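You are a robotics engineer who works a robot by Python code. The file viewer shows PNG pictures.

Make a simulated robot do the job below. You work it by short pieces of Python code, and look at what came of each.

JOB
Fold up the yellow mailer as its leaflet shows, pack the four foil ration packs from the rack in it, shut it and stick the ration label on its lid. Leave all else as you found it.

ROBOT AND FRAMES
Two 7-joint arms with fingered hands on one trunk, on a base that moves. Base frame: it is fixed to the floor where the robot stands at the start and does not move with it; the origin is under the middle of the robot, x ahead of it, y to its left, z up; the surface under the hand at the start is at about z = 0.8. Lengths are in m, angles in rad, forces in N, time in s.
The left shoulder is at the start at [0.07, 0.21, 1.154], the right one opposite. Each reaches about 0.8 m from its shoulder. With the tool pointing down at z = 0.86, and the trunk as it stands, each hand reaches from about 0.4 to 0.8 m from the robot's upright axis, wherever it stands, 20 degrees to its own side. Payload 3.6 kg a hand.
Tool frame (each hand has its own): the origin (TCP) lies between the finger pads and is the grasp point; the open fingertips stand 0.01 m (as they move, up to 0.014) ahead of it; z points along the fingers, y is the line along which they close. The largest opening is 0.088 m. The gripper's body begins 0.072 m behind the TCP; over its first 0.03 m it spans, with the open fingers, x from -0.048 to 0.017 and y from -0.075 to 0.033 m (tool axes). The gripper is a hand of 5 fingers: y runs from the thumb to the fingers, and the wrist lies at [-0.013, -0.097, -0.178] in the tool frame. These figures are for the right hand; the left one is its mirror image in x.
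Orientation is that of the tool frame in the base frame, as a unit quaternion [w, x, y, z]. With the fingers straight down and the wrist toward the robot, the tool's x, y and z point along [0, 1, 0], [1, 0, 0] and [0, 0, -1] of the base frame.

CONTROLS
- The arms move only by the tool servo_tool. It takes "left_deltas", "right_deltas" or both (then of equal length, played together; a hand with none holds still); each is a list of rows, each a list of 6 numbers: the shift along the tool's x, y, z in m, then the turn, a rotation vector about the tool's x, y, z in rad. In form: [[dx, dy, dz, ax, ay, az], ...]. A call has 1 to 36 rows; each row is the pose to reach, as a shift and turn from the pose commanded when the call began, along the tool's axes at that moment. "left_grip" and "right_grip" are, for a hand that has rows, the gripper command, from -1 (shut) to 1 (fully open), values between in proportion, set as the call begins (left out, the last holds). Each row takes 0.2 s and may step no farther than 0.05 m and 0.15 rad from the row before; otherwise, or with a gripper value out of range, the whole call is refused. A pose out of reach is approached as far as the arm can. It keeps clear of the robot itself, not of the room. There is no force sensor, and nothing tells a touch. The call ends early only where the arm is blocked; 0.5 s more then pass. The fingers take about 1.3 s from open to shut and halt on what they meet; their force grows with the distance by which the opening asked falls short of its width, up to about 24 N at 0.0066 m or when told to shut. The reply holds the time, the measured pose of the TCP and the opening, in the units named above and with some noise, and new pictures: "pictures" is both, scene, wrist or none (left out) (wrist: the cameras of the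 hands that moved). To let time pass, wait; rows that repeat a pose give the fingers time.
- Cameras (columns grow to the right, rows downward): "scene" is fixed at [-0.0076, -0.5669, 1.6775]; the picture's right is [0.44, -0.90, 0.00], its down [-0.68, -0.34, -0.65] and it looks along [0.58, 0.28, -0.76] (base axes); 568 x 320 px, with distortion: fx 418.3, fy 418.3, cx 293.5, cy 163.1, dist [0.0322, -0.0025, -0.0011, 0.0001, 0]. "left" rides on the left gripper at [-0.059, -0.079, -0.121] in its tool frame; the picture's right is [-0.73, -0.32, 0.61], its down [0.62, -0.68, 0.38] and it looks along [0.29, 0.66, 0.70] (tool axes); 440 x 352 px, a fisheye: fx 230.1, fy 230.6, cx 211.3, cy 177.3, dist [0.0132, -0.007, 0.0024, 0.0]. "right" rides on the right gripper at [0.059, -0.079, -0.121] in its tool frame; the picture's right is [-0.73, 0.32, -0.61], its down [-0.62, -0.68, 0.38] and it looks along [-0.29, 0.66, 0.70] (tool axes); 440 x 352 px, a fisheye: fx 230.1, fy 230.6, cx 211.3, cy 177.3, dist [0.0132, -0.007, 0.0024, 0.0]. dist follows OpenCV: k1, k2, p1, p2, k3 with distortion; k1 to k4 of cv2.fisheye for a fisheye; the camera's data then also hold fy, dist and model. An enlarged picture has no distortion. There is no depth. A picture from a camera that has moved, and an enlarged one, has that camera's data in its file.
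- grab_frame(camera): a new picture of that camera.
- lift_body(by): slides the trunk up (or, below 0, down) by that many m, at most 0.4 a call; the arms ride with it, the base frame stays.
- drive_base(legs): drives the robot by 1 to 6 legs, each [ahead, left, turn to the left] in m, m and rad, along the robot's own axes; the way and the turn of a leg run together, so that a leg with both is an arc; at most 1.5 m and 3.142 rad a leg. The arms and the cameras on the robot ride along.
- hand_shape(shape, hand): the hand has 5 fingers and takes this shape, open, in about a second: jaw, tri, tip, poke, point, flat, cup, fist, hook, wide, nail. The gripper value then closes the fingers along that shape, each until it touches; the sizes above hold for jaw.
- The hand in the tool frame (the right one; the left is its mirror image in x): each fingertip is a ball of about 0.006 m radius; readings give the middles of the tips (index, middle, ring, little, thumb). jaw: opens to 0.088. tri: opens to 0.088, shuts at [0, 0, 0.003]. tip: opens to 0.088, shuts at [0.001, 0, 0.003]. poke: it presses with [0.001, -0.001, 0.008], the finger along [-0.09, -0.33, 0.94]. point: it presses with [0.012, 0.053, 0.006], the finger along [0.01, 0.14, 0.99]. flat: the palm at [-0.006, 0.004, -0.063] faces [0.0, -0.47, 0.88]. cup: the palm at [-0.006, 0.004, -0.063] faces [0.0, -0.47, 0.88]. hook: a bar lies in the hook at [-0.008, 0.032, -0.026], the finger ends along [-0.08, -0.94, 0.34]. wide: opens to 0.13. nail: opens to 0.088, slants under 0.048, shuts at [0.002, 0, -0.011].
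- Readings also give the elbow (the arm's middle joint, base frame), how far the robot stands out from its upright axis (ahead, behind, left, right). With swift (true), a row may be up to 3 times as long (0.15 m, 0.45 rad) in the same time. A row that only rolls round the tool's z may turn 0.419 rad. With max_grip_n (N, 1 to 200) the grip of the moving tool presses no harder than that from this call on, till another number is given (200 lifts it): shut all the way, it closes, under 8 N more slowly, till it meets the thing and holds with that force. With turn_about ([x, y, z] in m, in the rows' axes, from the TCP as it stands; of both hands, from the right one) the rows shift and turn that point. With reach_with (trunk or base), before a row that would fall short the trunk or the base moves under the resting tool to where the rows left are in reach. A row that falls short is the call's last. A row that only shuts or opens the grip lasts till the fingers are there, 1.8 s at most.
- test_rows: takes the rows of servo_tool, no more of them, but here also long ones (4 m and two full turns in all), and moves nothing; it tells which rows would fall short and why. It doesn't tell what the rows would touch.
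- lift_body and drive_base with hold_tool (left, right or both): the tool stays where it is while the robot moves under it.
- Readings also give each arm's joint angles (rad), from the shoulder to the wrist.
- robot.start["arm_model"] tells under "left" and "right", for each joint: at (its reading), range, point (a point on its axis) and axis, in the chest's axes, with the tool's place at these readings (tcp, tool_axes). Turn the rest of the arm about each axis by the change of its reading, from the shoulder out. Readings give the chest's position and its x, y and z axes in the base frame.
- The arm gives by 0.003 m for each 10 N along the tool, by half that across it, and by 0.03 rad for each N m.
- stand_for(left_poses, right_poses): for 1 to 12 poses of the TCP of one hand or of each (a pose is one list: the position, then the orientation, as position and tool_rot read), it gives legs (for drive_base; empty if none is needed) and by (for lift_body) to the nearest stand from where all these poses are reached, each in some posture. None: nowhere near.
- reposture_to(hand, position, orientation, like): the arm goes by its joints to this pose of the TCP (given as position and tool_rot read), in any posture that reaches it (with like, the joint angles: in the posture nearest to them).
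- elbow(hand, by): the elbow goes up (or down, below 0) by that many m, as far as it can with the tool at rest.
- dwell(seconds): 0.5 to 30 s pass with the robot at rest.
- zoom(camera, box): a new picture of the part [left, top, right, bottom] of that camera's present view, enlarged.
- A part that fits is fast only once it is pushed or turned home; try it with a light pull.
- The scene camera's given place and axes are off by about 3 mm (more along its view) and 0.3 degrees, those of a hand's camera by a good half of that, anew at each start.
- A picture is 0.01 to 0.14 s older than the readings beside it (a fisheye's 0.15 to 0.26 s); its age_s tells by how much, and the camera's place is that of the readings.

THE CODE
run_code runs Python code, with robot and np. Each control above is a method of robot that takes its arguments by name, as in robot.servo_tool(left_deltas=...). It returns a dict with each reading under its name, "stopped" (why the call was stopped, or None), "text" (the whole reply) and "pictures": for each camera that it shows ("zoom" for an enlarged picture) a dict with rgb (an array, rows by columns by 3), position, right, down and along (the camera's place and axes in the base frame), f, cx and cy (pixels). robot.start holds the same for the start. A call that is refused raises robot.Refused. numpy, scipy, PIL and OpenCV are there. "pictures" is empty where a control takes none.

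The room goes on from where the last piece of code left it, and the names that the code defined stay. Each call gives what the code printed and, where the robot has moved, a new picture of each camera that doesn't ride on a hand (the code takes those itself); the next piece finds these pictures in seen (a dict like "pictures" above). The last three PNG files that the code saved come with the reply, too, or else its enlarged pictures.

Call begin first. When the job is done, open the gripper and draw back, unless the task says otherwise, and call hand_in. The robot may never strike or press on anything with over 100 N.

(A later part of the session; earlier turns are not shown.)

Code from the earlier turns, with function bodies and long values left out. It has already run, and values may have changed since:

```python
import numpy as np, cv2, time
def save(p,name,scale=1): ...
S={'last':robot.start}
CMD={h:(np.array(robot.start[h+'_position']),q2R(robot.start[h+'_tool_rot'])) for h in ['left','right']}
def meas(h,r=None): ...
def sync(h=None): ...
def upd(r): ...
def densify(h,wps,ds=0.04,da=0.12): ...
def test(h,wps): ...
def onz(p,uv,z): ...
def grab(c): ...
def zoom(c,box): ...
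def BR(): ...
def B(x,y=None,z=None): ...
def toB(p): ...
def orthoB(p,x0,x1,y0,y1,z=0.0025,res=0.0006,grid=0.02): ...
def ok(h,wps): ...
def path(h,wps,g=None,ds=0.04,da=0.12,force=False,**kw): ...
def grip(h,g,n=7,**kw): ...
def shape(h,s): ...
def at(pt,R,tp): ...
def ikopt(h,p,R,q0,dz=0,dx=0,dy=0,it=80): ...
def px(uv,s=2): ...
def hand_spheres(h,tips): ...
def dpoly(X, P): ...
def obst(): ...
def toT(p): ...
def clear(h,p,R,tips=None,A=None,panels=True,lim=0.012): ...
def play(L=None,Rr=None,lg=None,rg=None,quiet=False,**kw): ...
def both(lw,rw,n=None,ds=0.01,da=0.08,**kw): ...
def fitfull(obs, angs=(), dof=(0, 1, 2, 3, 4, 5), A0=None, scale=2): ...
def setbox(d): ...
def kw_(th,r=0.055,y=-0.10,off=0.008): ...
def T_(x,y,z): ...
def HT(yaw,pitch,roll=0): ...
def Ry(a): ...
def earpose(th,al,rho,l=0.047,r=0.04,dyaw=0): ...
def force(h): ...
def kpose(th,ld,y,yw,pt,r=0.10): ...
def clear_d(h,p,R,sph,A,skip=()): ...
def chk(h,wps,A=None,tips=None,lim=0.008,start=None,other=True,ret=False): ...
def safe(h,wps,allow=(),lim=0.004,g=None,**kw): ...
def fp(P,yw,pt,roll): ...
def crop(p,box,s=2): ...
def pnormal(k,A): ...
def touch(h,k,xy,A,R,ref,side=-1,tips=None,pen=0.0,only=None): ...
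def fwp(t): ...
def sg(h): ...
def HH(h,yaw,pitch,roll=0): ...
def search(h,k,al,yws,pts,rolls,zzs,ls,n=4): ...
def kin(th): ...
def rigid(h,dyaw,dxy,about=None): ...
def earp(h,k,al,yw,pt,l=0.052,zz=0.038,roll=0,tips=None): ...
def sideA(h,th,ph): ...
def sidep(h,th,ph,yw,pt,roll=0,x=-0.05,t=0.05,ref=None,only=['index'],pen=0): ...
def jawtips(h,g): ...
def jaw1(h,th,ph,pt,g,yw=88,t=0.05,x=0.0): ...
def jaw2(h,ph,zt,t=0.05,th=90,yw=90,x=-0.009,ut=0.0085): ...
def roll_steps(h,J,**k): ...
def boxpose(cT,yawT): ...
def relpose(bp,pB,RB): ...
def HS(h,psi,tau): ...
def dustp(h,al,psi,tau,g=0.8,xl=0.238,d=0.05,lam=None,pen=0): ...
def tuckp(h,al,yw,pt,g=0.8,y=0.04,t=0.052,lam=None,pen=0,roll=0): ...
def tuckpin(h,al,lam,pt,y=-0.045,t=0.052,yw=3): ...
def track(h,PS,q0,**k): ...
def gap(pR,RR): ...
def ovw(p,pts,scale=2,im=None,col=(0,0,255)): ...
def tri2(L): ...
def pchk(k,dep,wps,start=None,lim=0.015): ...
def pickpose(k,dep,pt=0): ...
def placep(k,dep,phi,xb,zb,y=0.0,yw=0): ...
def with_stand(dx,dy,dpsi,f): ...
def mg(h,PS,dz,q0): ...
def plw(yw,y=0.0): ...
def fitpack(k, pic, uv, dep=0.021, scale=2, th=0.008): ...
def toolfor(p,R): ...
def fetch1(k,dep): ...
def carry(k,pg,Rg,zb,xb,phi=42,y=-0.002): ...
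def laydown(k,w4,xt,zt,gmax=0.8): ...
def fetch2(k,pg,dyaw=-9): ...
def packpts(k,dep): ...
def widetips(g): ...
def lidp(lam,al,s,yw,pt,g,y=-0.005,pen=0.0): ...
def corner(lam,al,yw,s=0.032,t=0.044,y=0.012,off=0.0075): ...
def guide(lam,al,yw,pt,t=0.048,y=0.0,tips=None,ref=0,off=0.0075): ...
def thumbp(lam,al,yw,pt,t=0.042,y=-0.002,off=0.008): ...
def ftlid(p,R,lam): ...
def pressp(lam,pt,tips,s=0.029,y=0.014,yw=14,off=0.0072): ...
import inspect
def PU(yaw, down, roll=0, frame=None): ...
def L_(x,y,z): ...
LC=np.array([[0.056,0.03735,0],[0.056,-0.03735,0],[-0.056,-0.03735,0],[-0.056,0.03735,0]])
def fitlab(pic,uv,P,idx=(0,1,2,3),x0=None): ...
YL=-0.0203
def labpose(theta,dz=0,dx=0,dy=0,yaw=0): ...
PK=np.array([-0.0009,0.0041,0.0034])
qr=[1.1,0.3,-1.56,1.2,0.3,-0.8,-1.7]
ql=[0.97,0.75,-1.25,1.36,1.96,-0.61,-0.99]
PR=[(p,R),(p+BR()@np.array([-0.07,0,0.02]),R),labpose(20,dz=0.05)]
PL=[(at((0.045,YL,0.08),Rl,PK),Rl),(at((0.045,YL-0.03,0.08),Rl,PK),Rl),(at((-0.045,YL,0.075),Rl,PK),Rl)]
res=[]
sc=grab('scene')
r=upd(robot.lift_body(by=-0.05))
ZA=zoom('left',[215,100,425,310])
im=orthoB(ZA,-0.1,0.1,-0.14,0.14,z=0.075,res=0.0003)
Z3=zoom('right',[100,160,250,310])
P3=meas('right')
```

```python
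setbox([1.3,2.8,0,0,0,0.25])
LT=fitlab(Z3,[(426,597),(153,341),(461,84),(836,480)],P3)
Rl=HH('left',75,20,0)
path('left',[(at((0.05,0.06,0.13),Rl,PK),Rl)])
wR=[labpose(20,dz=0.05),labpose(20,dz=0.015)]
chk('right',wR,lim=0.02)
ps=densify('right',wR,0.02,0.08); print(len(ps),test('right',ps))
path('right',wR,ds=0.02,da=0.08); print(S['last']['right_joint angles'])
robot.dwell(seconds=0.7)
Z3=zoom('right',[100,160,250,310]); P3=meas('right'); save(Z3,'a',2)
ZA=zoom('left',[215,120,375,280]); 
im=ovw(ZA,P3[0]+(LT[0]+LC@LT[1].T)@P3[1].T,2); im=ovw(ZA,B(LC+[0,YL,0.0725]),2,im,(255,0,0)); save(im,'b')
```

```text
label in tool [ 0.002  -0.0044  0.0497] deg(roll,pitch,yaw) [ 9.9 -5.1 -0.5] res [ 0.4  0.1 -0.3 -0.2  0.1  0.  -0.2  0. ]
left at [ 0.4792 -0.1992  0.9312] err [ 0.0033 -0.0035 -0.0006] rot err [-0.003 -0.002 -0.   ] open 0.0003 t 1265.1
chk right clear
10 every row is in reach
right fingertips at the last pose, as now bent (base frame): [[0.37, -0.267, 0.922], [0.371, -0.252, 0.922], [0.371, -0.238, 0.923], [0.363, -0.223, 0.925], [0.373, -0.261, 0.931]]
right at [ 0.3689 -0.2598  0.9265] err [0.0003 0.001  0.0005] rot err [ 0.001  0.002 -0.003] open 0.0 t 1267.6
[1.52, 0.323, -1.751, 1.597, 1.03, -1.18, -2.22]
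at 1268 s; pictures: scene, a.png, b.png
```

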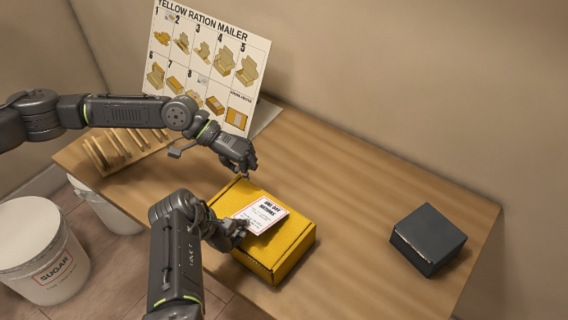

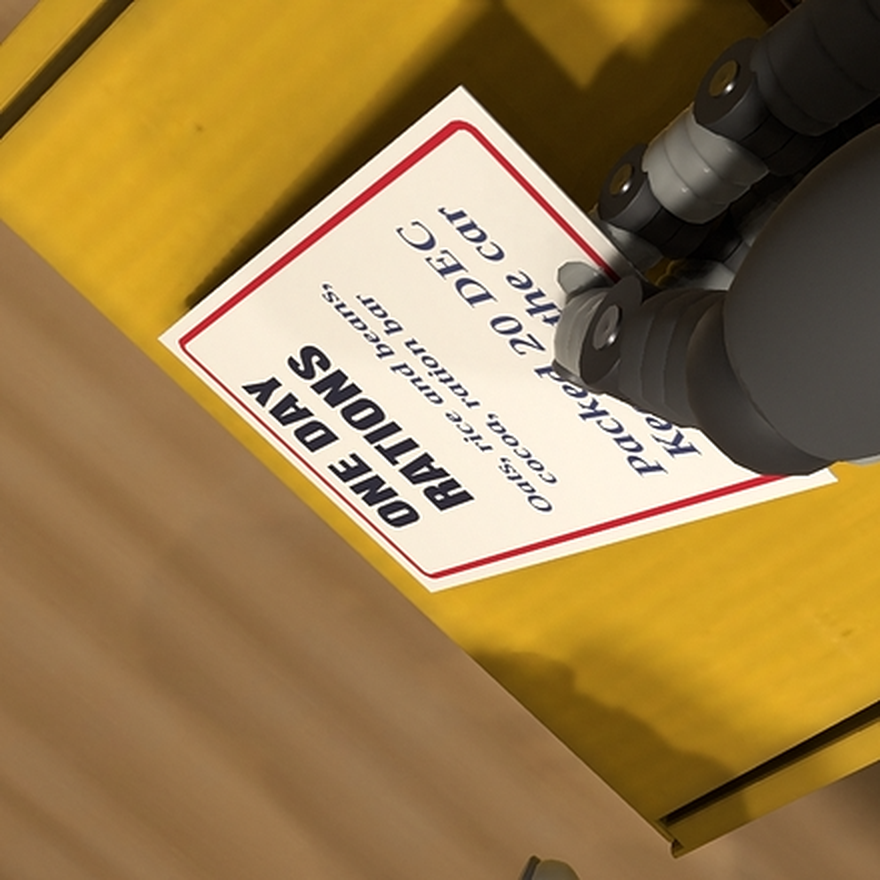

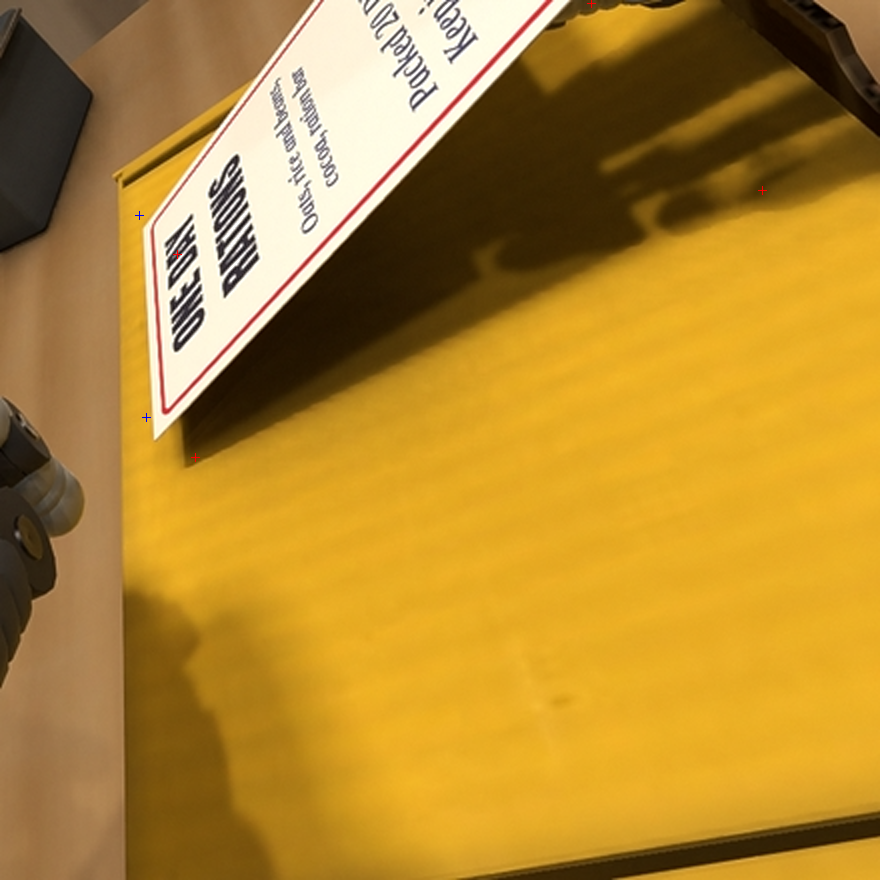

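```python
for nm,a,b in (('TL',(432,592),(156,440)),('TR',(159,339),(144,230))):
    x,res=tri2([(Z3,a,2),(ZA,b,2)]); print(nm,toB(x).round(4),res)
LT=fitlab(Z3,[(432,592),(159,339),(461,86),(838,481)],P3)
print(toB(P3[0]+(LT[0]+LC@LT[1].T)@P3[1].T).round(4))
print('box corner in right cam',toB(onz(Z3,px((676,857),2),0.876)), 'back edge',toB(onz(Z3,px((0,218),2),0.875)),toB(onz(Z3,px((430,598),2),0.875)),'lid R edge',toB(onz(Z3,px((10,135),2),0.875)))
```

```text
TL [0.057 0.021 0.086] [0.0, 0.0]
TR [ 0.057  -0.055   0.0865] [0.1, 0.1]
label in tool [ 0.0006 -0.0038  0.0479] deg(roll,pitch,yaw) [ 9.8 -4.1 -0. ] res [ 0.3  0.5 -0.2 -0.6  0.   0.3 -0.  -0.2]
[[ 0.0536  0.0195  0.0894]
 [ 0.0539 -0.0552  0.0893]
 [-0.0505 -0.0557  0.1297]
 [-0.0508  0.019   0.1298]]
box corner in right cam [[0.0755 0.1161 0.076 ]] back edge [[ 0.0737 -0.094   0.075 ]] [[0.0698 0.0273 0.075 ]] lid R edge [[ 0.0565 -0.1035  0.075 ]]
at 1268 s; pictures: none, as the robot has not moved
```

```python
p,R=CMD['right']
path('right',[(p+BR()@np.array([-0.0005,-0.003,-0.010]),R)],ds=0.004); robot.dwell(seconds=0.6)
Z3=zoom('right',[100,160,250,310]); P3=meas('right'); save(Z3,'a',2)
ZA=zoom('left',[215,120,375,280]); im=ovw(ZA,B(LC+[0,YL,0.074]),2,None,(255,0,0)); save(im,'b')
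print(toB(P3[0]))
```

```text
right at [ 0.3673 -0.2641  0.9159] err [-0.0002 -0.0005 -0.0001] rot err [ 0.001  0.002 -0.003] open 0.0 t 1269.4
[-0.0442 -0.0226  0.1159]
at 1270 s; pictures: scene, a.png, b.png
```

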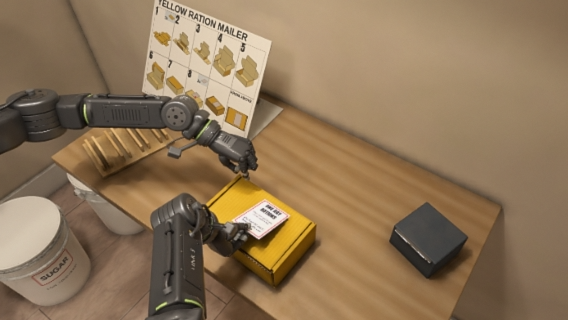

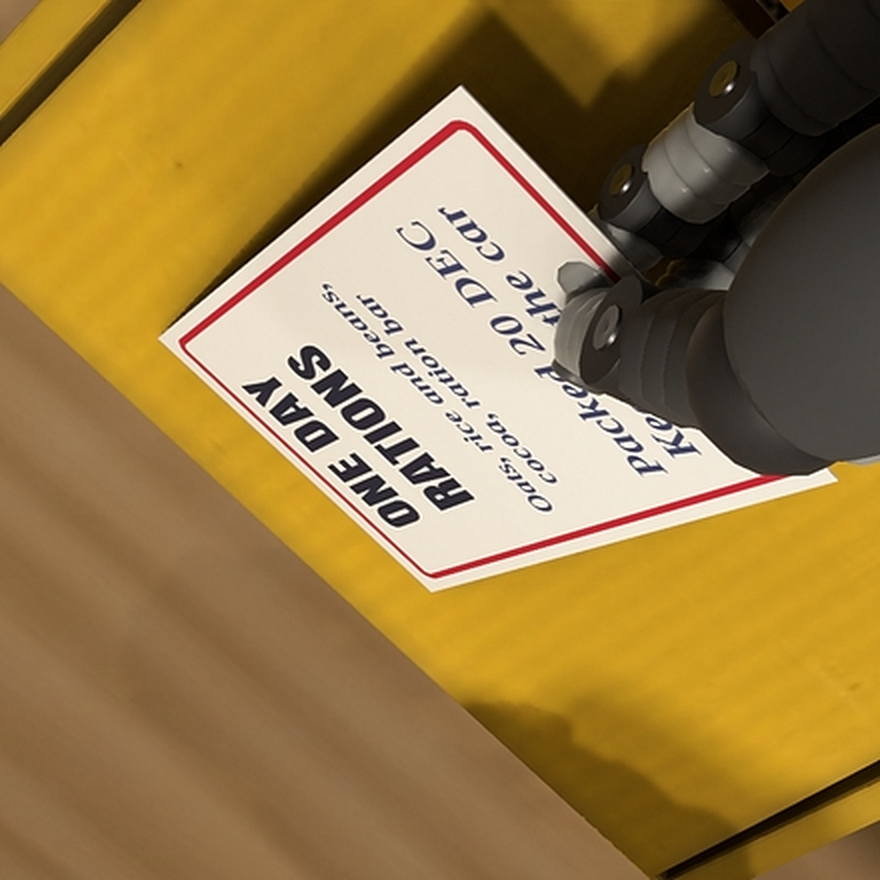

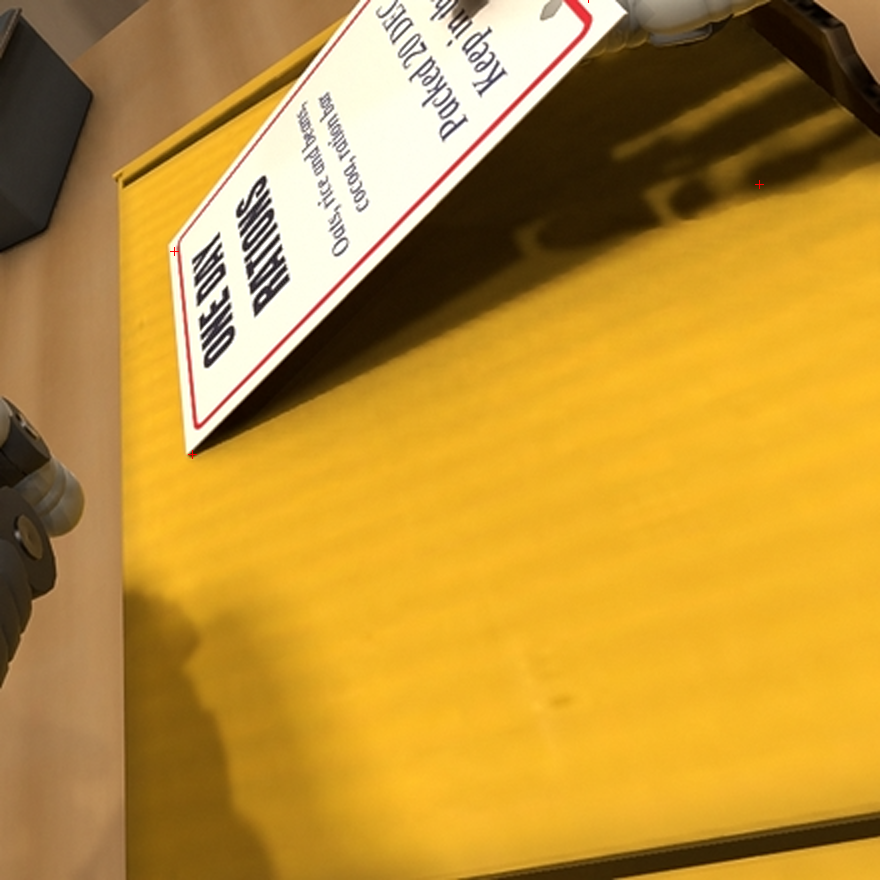

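```python
p,R=CMD['right']
path('right',[(p+BR()@np.array([-0.0015,0,-0.003]),R)],ds=0.003)
sync('left')
def tipB():
    p,R=meas('left'); return toB(p+R@np.array(S['last']['left_fingertips'][0]))
path('left',[(at((0.049,YL,0.115),Rl,PK),Rl),(at((0.049,YL,0.094),Rl,PK),Rl)],ds=0.015); robot.dwell(seconds=0.5)
print(tipB().round(4))
Z3=zoom('right',[100,160,250,310]); P3=meas('right'); im=ovw(Z3,B([tipB()]),2); im=ovw(Z3,B(LC+[0,YL,0.074]),2,im,(255,0,0)); save(im,'a')
ZA=zoom('left',[200,110,380,290]); im=ovw(ZA,B(LC+[0,YL,0.074]),2,None,(255,0,0)); save(im,'b')
```

```text
right at [ 0.367  -0.2634  0.9137] err [ 0.001  -0.0001  0.0007] rot err [ 0.001  0.002 -0.003] open 0.0 t 1270.9
left at [ 0.4588 -0.2702  0.8953] err [-0.001   0.0042 -0.0005] rot err [0.007 0.003 0.001] open 0.0003 t 1273.7
[ 0.0438 -0.0133  0.0942]
at 1274 s; pictures: scene, a.png, b.png
```

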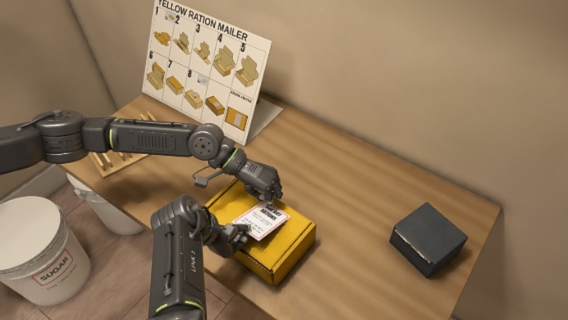

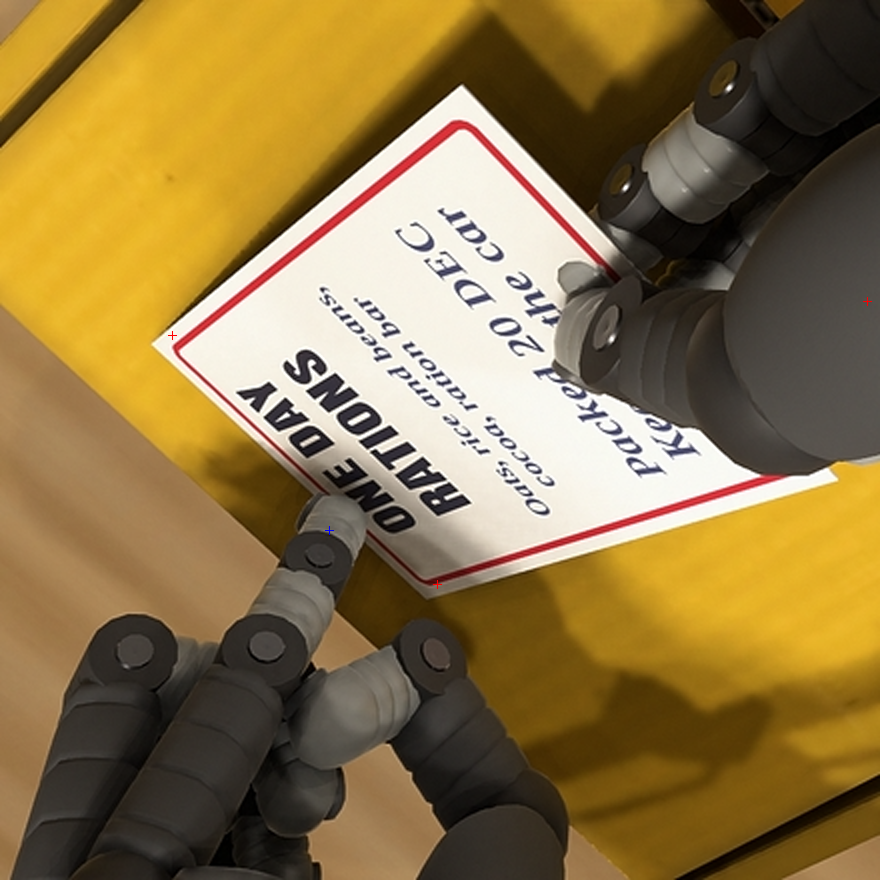

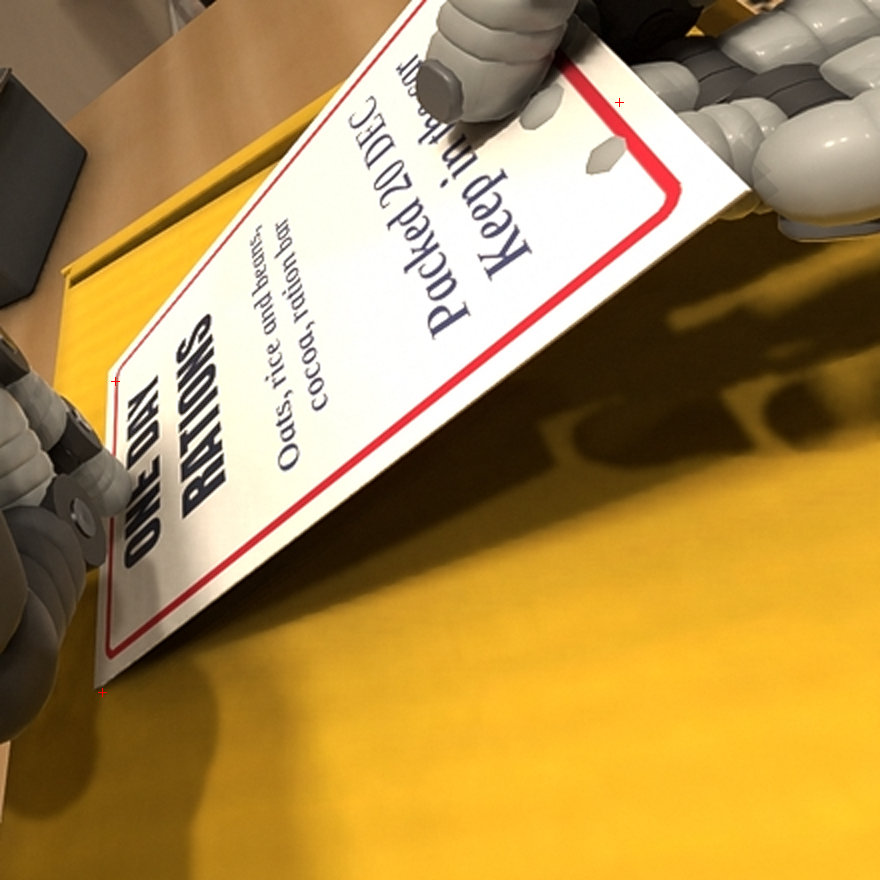

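```python
print(S['last']['left_fingertips'][0])
p,R=CMD['left']; d=np.array([0.049,YL,0.094])-tipB()
path('left',[(p+BR()@d,R)]); robot.dwell(seconds=0.5); print(tipB().round(4),S['last']['left_fingertips'][0])
for dz in (0.006,0.003,0.003):
    p,R=CMD['left']; path('left',[(p-[0,0,dz],R)],ds=0.003); upd(robot.dwell(seconds=0.5)); print(tipB().round(4),S['last']['left_fingertips'][0],toB(meas('left')[0]).round(4),toB(CMD['left'][0]).round(4))
Z3=zoom('right',[100,160,250,310]); P3=meas('right'); im=ovw(Z3,B([tipB()]),2); im=ovw(Z3,B(LC+[0,YL,0.074]),2,im,(255,0,0)); save(im,'a')
ZA=zoom('left',[200,110,380,290]); im=ovw(ZA,B(LC+[0,YL,0.074]),2,None,(255,0,0)); save(im,'b')
```

```text
[-0.0034, 0.0007, 0.0014]
left at [ 0.4604 -0.2775  0.8939] err [-0.0031  0.0047 -0.0017] rot err [0.007 0.005 0.001] open 0.0003 t 1274.8
[ 0.0468 -0.0202  0.0928] [-0.0034, 0.0007, 0.0014]
left at [ 0.4602 -0.2797  0.8894] err [-0.0033  0.0025 -0.0002] rot err [0.003 0.005 0.001] open 0.0003 t 1276.0
[ 0.047  -0.0223  0.088 ] [-0.0034, 0.0007, 0.0014] [ 0.05   -0.0203  0.0891] [ 0.0537 -0.0222  0.0896]
left at [ 0.4607 -0.2796  0.8879] err [-0.0028  0.0026  0.0013] rot err [0.003 0.005 0.001] open 0.0003 t 1277.0
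[ 0.0496 -0.0208  0.085 ] [-0.0011, -0.0006, 0.0028] [ 0.0506 -0.0202  0.0878] [ 0.0537 -0.0222  0.0866]
left at [ 0.4608 -0.2783  0.8876] err [-0.0027  0.0039  0.004 ] rot err [-0.001  0.005  0.003] open 0.0003 t 1278.2
[ 0.0486 -0.0229  0.0844] [-0.0027, 0.0011, 0.0032] [ 0.0507 -0.0202  0.087 ] [ 0.0537 -0.0222  0.0836]
at 1279 s; pictures: scene, a.png, b.png
```

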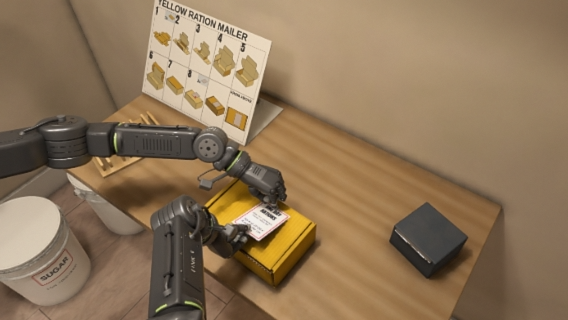

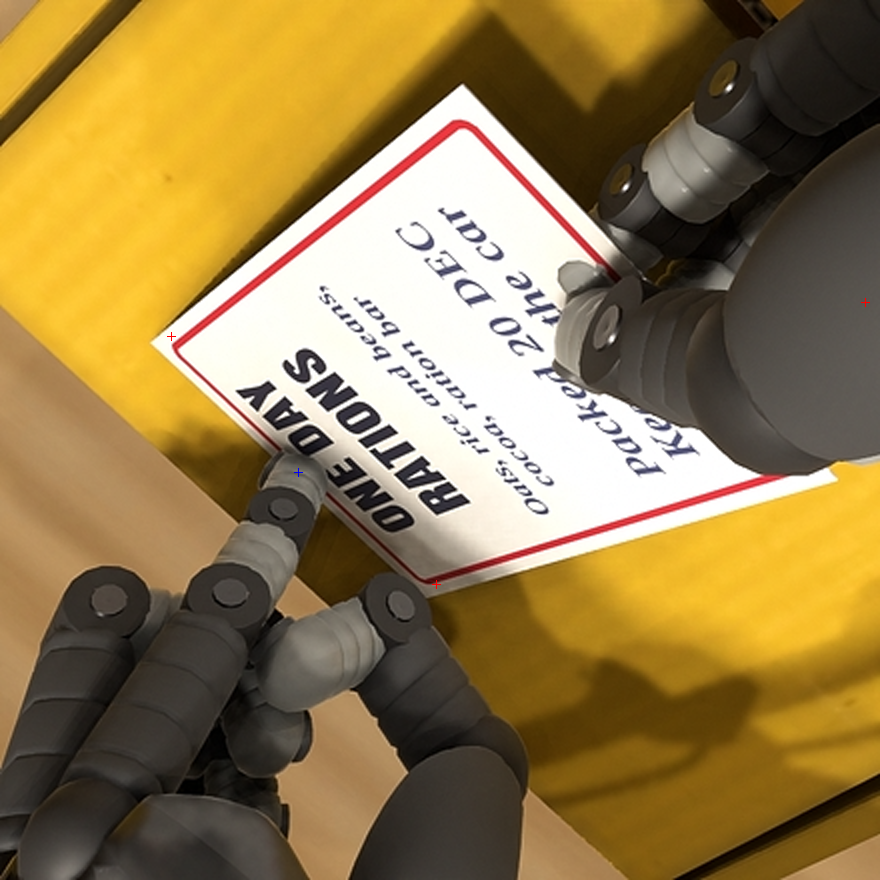

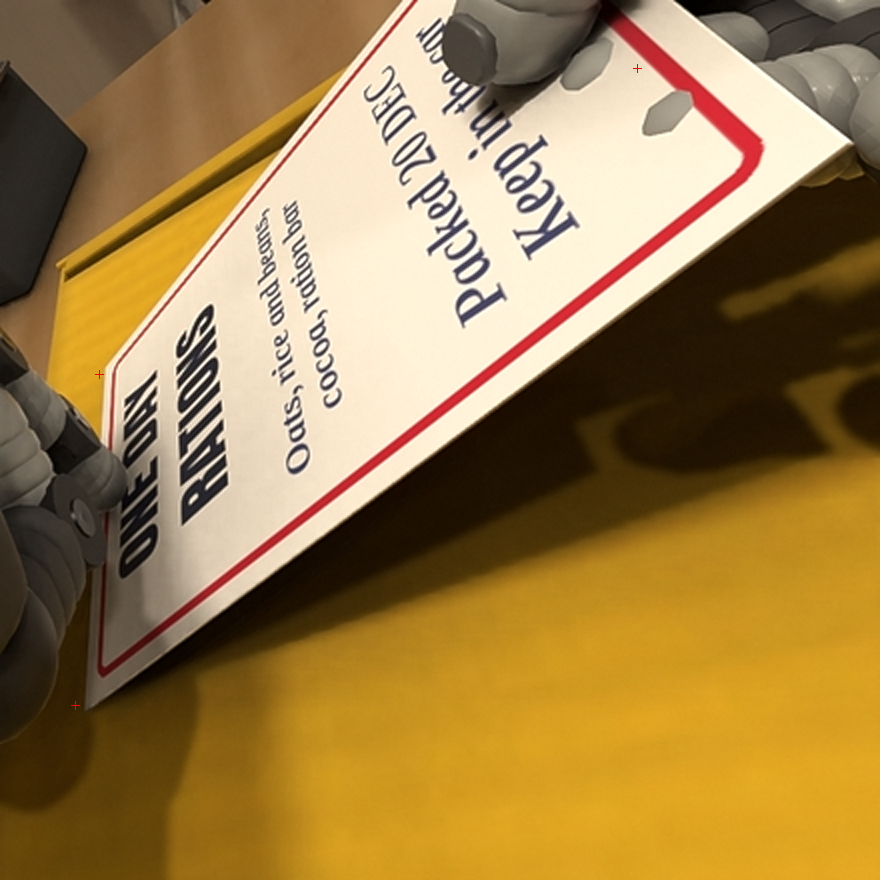

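```python
grip('right',-0.72,n=6); robot.dwell(seconds=0.5)
ZA=zoom('left',[200,60,420,280]); save(ZA,'a',2)
p,R=CMD['right']
wps=[(p+BR()@np.array([-0.035,0,0.0]),R)]; chk('right',wps,lim=0.02)
path('right',wps,ds=0.004); robot.dwell(seconds=0.7)
print(tipB().round(4),toB(meas('left')[0]).round(4))
ZA=zoom('left',[200,80,420,300]); im=ovw(ZA,B(LC+[0,YL,0.074]),2,None,(255,0,0)); save(im,'b')
Z3=zoom('right',[100,120,270,290]); im=ovw(Z3,B(LC+[0,YL,0.074]),2,None,(255,0,0)); save(im,'c')
```

```text
right at [ 0.3649 -0.2639  0.9135] err [-0.0011 -0.0006  0.0005] rot err [ 0.001  0.002 -0.003] open 0.0126 t 1281.4
chk right F:middle9@0.2 lid:middle9@0.2 tuck:middle9@0.2
right at [ 0.3327 -0.2553  0.9139] err [0.001  0.0014 0.0009] rot err [ 0.001  0.002 -0.003] open 0.0115 t 1285.2
[ 0.0498 -0.0237  0.0814] [ 0.0507 -0.0204  0.0835]
at 1286 s; pictures: scene, a.png, b.png, c.png
```

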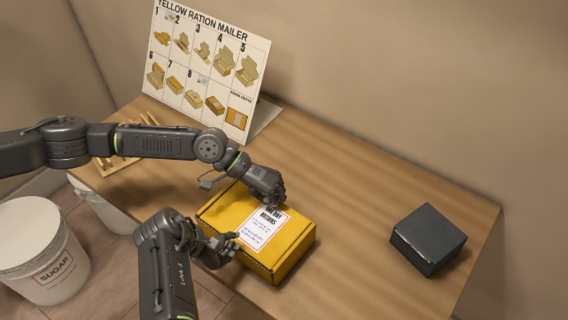

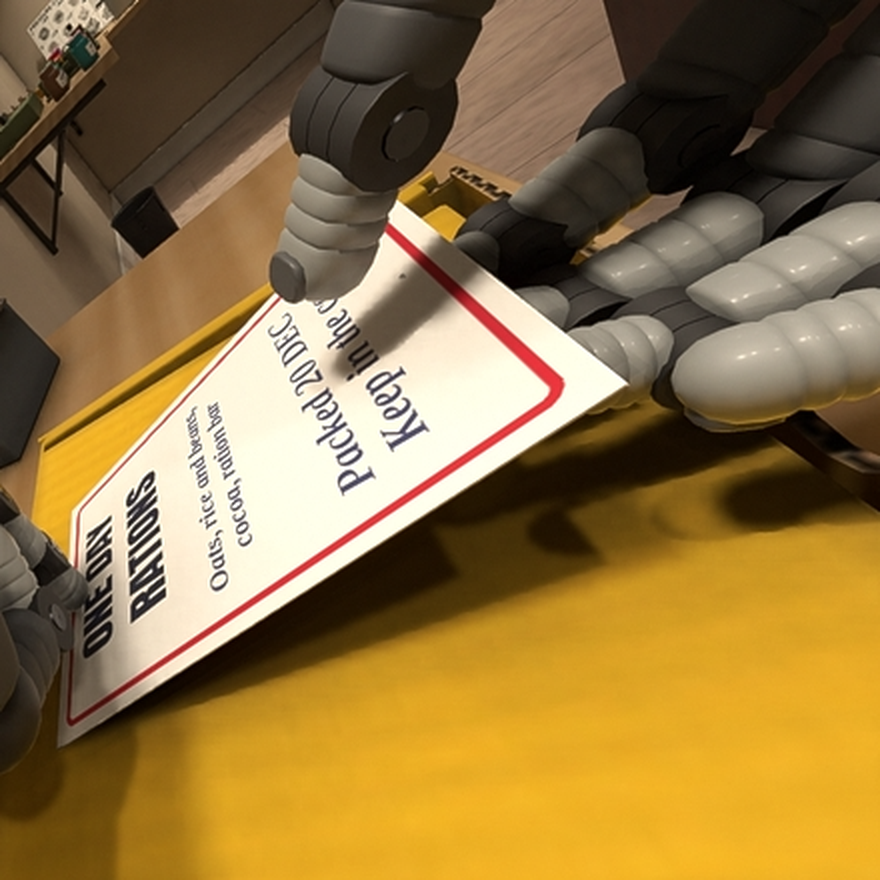

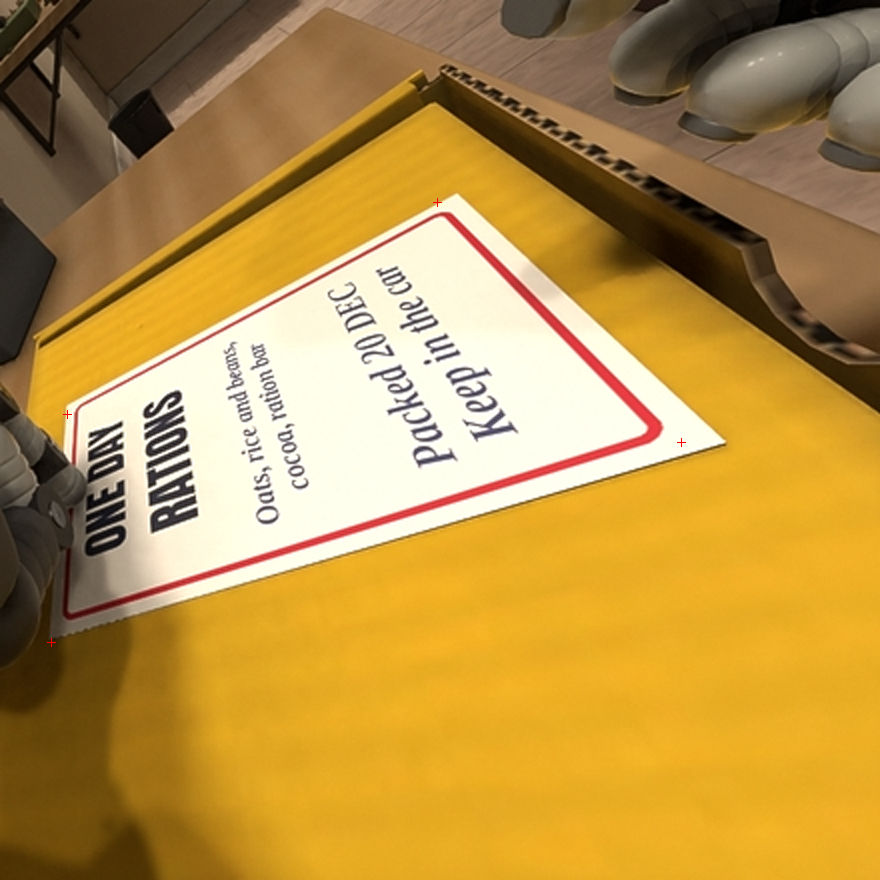

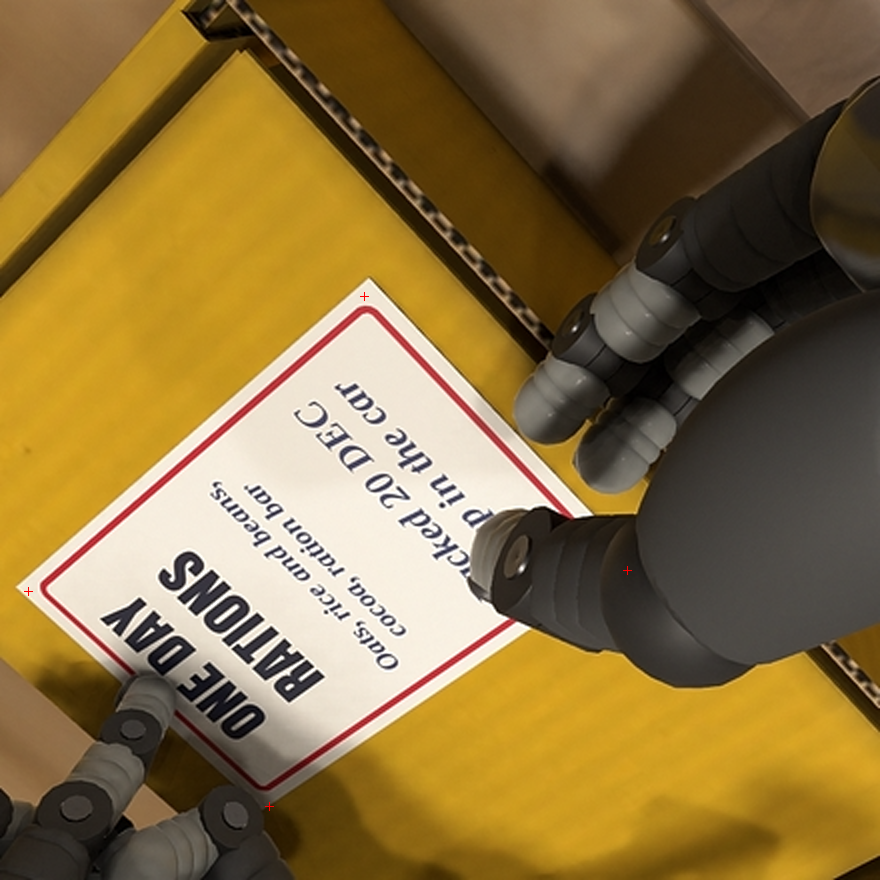

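```python
p,R=CMD['right']
wps=[(p+BR()@np.array([-0.005,-0.02,0.04]),R),(B(-0.08,-0.17,0.17),PU(-25,12,frame=BR()))]
chk('right',wps,lim=0.02); print(test('right',densify('right',wps,0.03,0.1))[:200])
path('right',wps,ds=0.025,da=0.1); print(S['last']['right_joint angles'])
# left: offset between commanded and measured TCP in the plane
OFF=toB(CMD['left'][0])-toB(meas('left')[0]); OFF[2]=0; print(OFF)
def lidz(x): return 0.0745-0.04*(0.056-x)
def tcp_for(x,y,dz): return B(np.array([x+0.002,y+0.002,lidz(x)+0.009+dz])+OFF)
def presspt(x,y,depth=0.005,t=1.5):
    p,R=CMD['left']; b=toB(p)
    path('left',[(B(b[0],b[1],max(b[2],0.094)),Rl),(tcp_for(x,y,0.012),Rl)],ds=0.025,quiet=True)
    path('left',[(tcp_for(x,y,-depth),Rl)],ds=0.004,quiet=True); upd(robot.dwell(seconds=t))
    print((x,y),'tip',tipB().round(4),'defl',round((meas('left')[0]-CMD['left'][0])[2],4))
presspt(0,YL,0.004)
ZA=zoom('left',[200,80,420,300]); save(ZA,'b',2)
```

```text
chk right clear
every row is in reach
right fingertips at the last pose, as now bent (base frame): [[0.302, -0.406, 0.958], [0.31, -0.394, 0.958], [0.317, -0.382, 0.958], [0.315, -0.364, 0.959], [0.309, -0.405, 0.982
right at [ 0.3054 -0.4004  0.9711] err [0.0011 0.0017 0.0011] rot err [-0.001  0.002  0.002] open 0.0115 t 1288.1
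[1.538, 0.672, -1.721, 1.81, 0.791, -1.201, -1.758]
[ 0.0033 -0.0018  0.    ]
(0, -0.0203) tip [ 0.0001 -0.0206  0.0815] defl 0.0062
at 1292 s; pictures: scene, b.png
```

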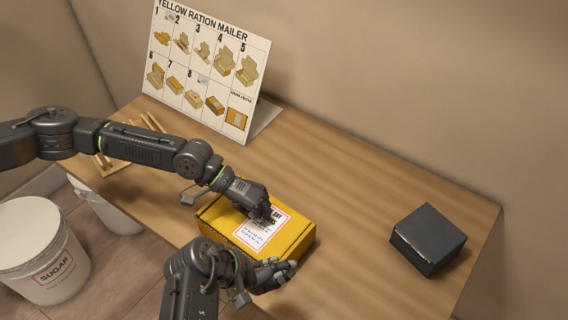

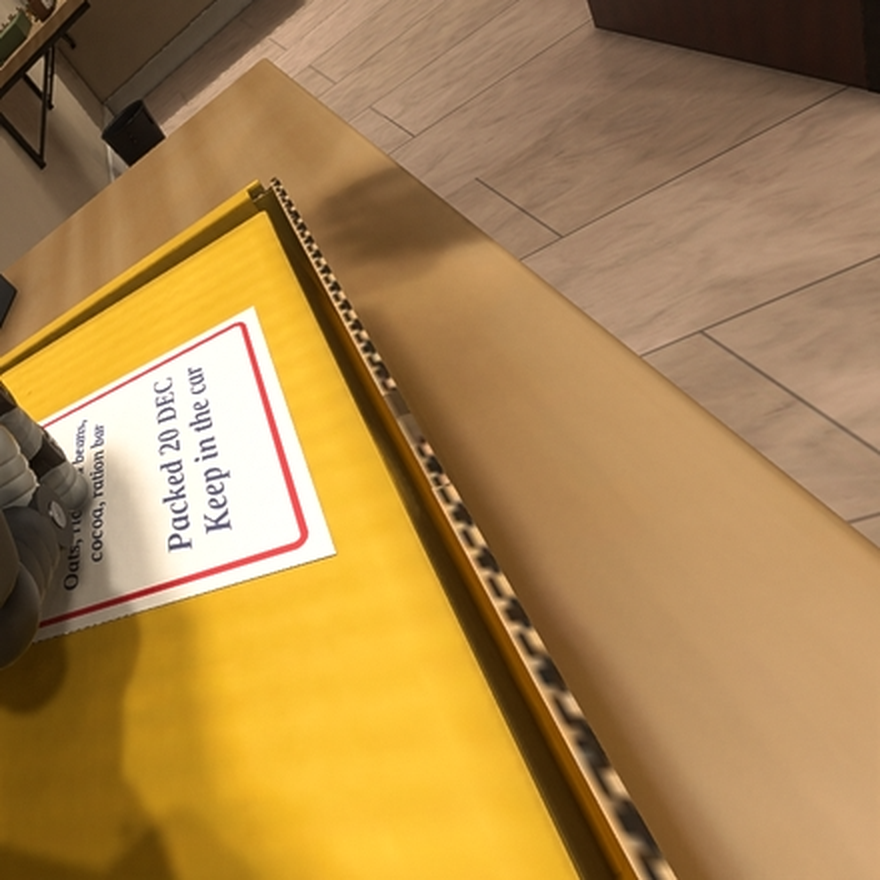

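```python
def lidz(x): return 0.075-0.025*(0.056-x)
for x,y in ((0.042,0.024),(0.042,0),(0.042,-0.024),(0.0,-0.024),(-0.042,-0.024),(-0.042,0),(-0.042,0.024),(0,0.024)):
    presspt(x,YL+y,0.004,t=1.0)
p,R=CMD['left']; path('left',[(p+[0,0,0.03],R)],ds=0.01)
path('left',[(B(0.04,0.07,0.19),HH('left',60,5,0))]); robot.dwell(seconds=0.7)
ZA=zoom('left',[215,100,425,310]); save(ZA,'a',2)
im=orthoB(ZA,-0.1,0.1,-0.14,0.14,z=0.0745,res=0.0003); save(im,'b')
```

```text
(0.042, 0.003700000000000002) tip [0.0407 0.0045 0.0811] defl 0.0046
(0.042, -0.0203) tip [ 0.0412 -0.0186  0.0829] defl 0.0052
(0.042, -0.0443) tip [ 0.0431 -0.045   0.0813] defl 0.004
(0.0, -0.0443) tip [ 0.001  -0.0444  0.0805] defl 0.0043
(-0.042, -0.0443) tip [-0.0425 -0.0431  0.0787] defl 0.0029
(-0.042, -0.0203) tip [-0.0415 -0.0181  0.0782] defl 0.0038
(-0.042, 0.003700000000000002) tip [-0.042   0.0064  0.079 ] defl 0.0039
(0, 0.003700000000000002) tip [-0.0011  0.0063  0.0815] defl 0.0047
left at [ 0.4186 -0.2443  0.9097] err [-0.0023  0.0031  0.0011] rot err [0.003 0.005 0.001] open 0.0003 t 1320.0
left at [ 0.4639 -0.1848  0.9911] err [-0.0036  0.0043  0.0011] rot err [ 0.006 -0.     0.002] open 0.0003 t 1321.4
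at 1322 s; pictures: scene, a.png, b.png
```

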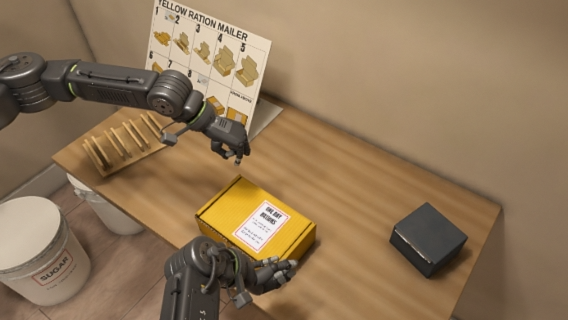

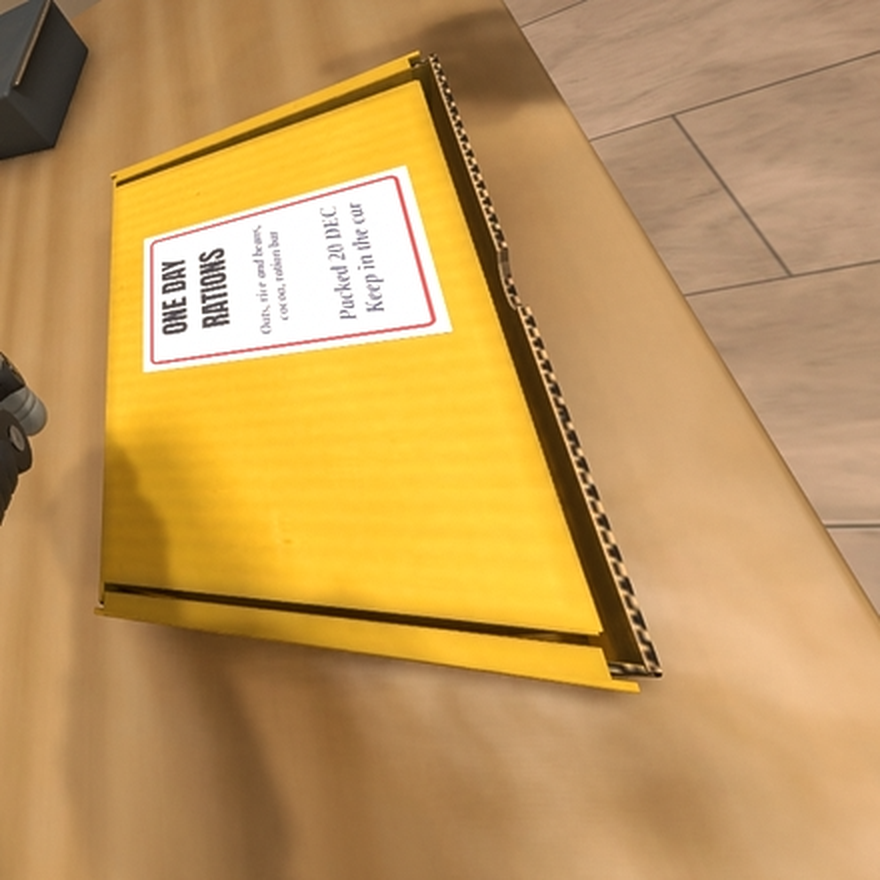

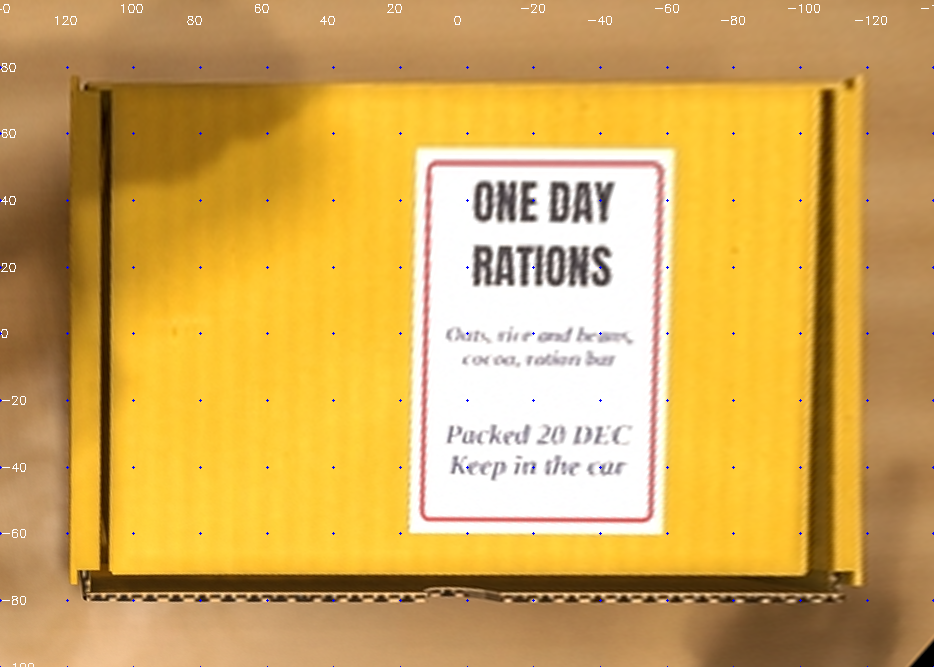

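```python
path('left',[(tcp_for(-0.002,YL-0.004,0.02),Rl)])
presspt(-0.002,YL-0.004,0.001,t=0.5)
S1=zoom('scene',[185,165,325,295])
p,R=CMD['left']; path('left',[(p+BR()@np.array([0.004,0.008,0]),R)],ds=0.002); upd(robot.dwell(seconds=0.5)); print(tipB().round(4),toB(meas('left')[0]).round(4))
p,R=CMD['left']; path('left',[(p+[0,0,0.03],R)],ds=0.01)
path('left',[(B(0.04,0.07,0.19),HH('left',60,5,0))]); robot.dwell(seconds=0.7)
ZA2=zoom('left',[215,100,425,310])
im=orthoB(ZA2,-0.1,0.1,-0.14,0.14,z=0.0745,res=0.0003); save(im,'b')
```

```text
left at [ 0.4085 -0.2686  0.9013] err [-0.0051  0.006  -0.0013] rot err [ 0.009 -0.001  0.002] open 0.0003 t 1323.5
(-0.002, -0.0243) tip [-0.0036 -0.0228  0.0817] defl 0.0021
left at [ 0.4148 -0.2644  0.8837] err [-0.0042  0.0031  0.0021] rot err [0.001 0.001 0.001] open 0.0003 t 1327.8
[ 0.0016 -0.0136  0.0812] [ 0.0028 -0.0138  0.0837]
left at [ 0.4158 -0.2646  0.9107] err [-0.0032  0.0029 -0.0009] rot err [0.005 0.001 0.003] open 0.0003 t 1329.4
left at [ 0.4651 -0.1853  0.9913] err [-0.0024  0.0038  0.0013] rot err [0.002 0.003 0.   ] open 0.0003 t 1330.8
at 1332 s; pictures: scene, b.png
```

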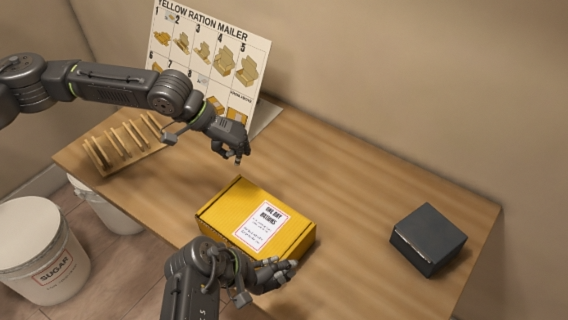

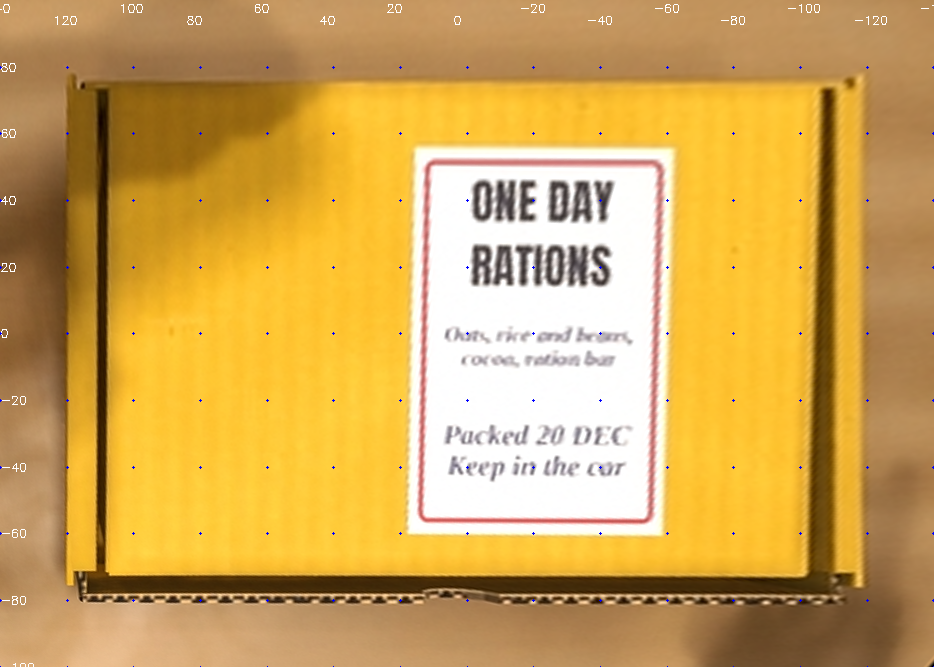

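```python
path('left',[(tcp_for(-0.002,YL-0.002,0.02),Rl)])
presspt(-0.002,YL-0.002,0.0075,t=3)
p,R=CMD['left']; path('left',[(p+[0,0,0.035],R)],ds=0.01)
path('left',[(B(0.04,0.07,0.19),HH('left',60,5,0))]); robot.dwell(seconds=0.7)
ZA2=zoom('left',[215,100,425,310])
im=orthoB(ZA2,-0.1,0.1,-0.14,0.14,z=0.0745,res=0.0003); save(im,'b')
# inspection view from the front left
Ri=HH('left',35,35,0); wps=[(B(-0.05,0.10,0.17),Ri),(B(-0.09,0.08,0.13),Ri)]
chk('left',wps,lim=0.02); print(test('left',wps)[:100])
```

```text
left at [ 0.4095 -0.2669  0.9044] err [-0.0045  0.0057  0.0018] rot err [ 0.005 -0.003  0.002] open 0.0003 t 1332.9
(-0.002, -0.0223) tip [-0.0038 -0.02    0.0799] defl 0.0069
left at [ 0.4122 -0.2675  0.9104] err [-0.0018  0.0051  0.0003] rot err [0.007 0.001 0.001] open 0.0003 t 1339.8
left at [ 0.463  -0.184   0.9933] err [-0.0045  0.0051  0.0033] rot err [0.002 0.001 0.002] open 0.0003 t 1341.2
chk left clear
every row is in reach
left fingertips at the last pose, as now bent (base frame): [[0.339, -0.154, 0
at 1342 s; pictures: scene, b.png
```

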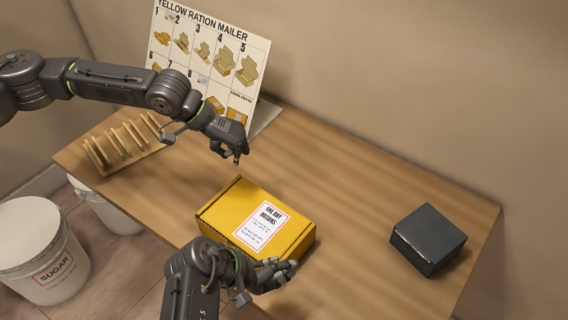

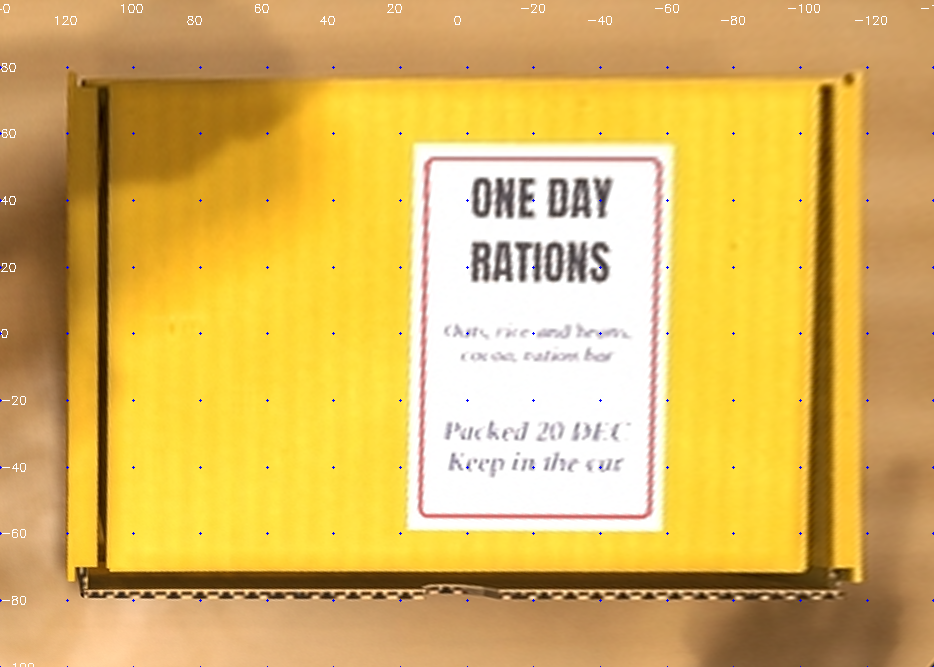

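```python
sync('left')
path('left',[(B(-0.07,0.24,0.26),HH('left',50,15,0))])
shape('left','jaw')
p,R=CMD['right']
wps=[(B(-0.10,-0.27,0.24),PU(-35,8,frame=BR()))]; print(test('right',densify('right',wps,0.03,0.1))[:60])
path('right',wps,g=1,ds=0.03,da=0.1,max_grip_n=200)
grip('left',1,n=5,max_grip_n=200)
r=upd(robot.drive_base(legs=[[-0.15,0,0]])); print(r['stopped']); sync()
robot.dwell(seconds=25)
sc=grab('scene'); s0=robot.start['pictures']['scene']
save(np.vstack([s0['rgb'],sc['rgb']]),'a',2)
z=zoom('scene',[180,168,330,292]); save(z,'b',2)
print(S['last']['left_opening'],S['last']['right_opening'],toB(meas('left')[0]),toB(meas('right')[0]))
```

```text
left at [ 0.3954 -0.0026  1.0576] err [ 0.0038 -0.0013 -0.0024] rot err [ 0.002  0.002 -0.001] open 0.0003 t 1343.8
every row is in reach
right fingertips at the last pose, as 
right at [ 0.2686 -0.4964  1.0416] err [0.0028 0.0001 0.0016] rot err [-0.    -0.     0.002] open 0.0817 t 1346.5
left at [ 0.395  -0.004   1.0582] err [ 0.0034 -0.0027 -0.0018] rot err [ 0.002  0.002 -0.001] open 0.0819 t 1347.7
None
0.0819 0.0816 [-0.1993  0.2924  0.2575] [-0.231  -0.2154  0.2403]
at 1376 s; pictures: scene, a.png, b.png
```

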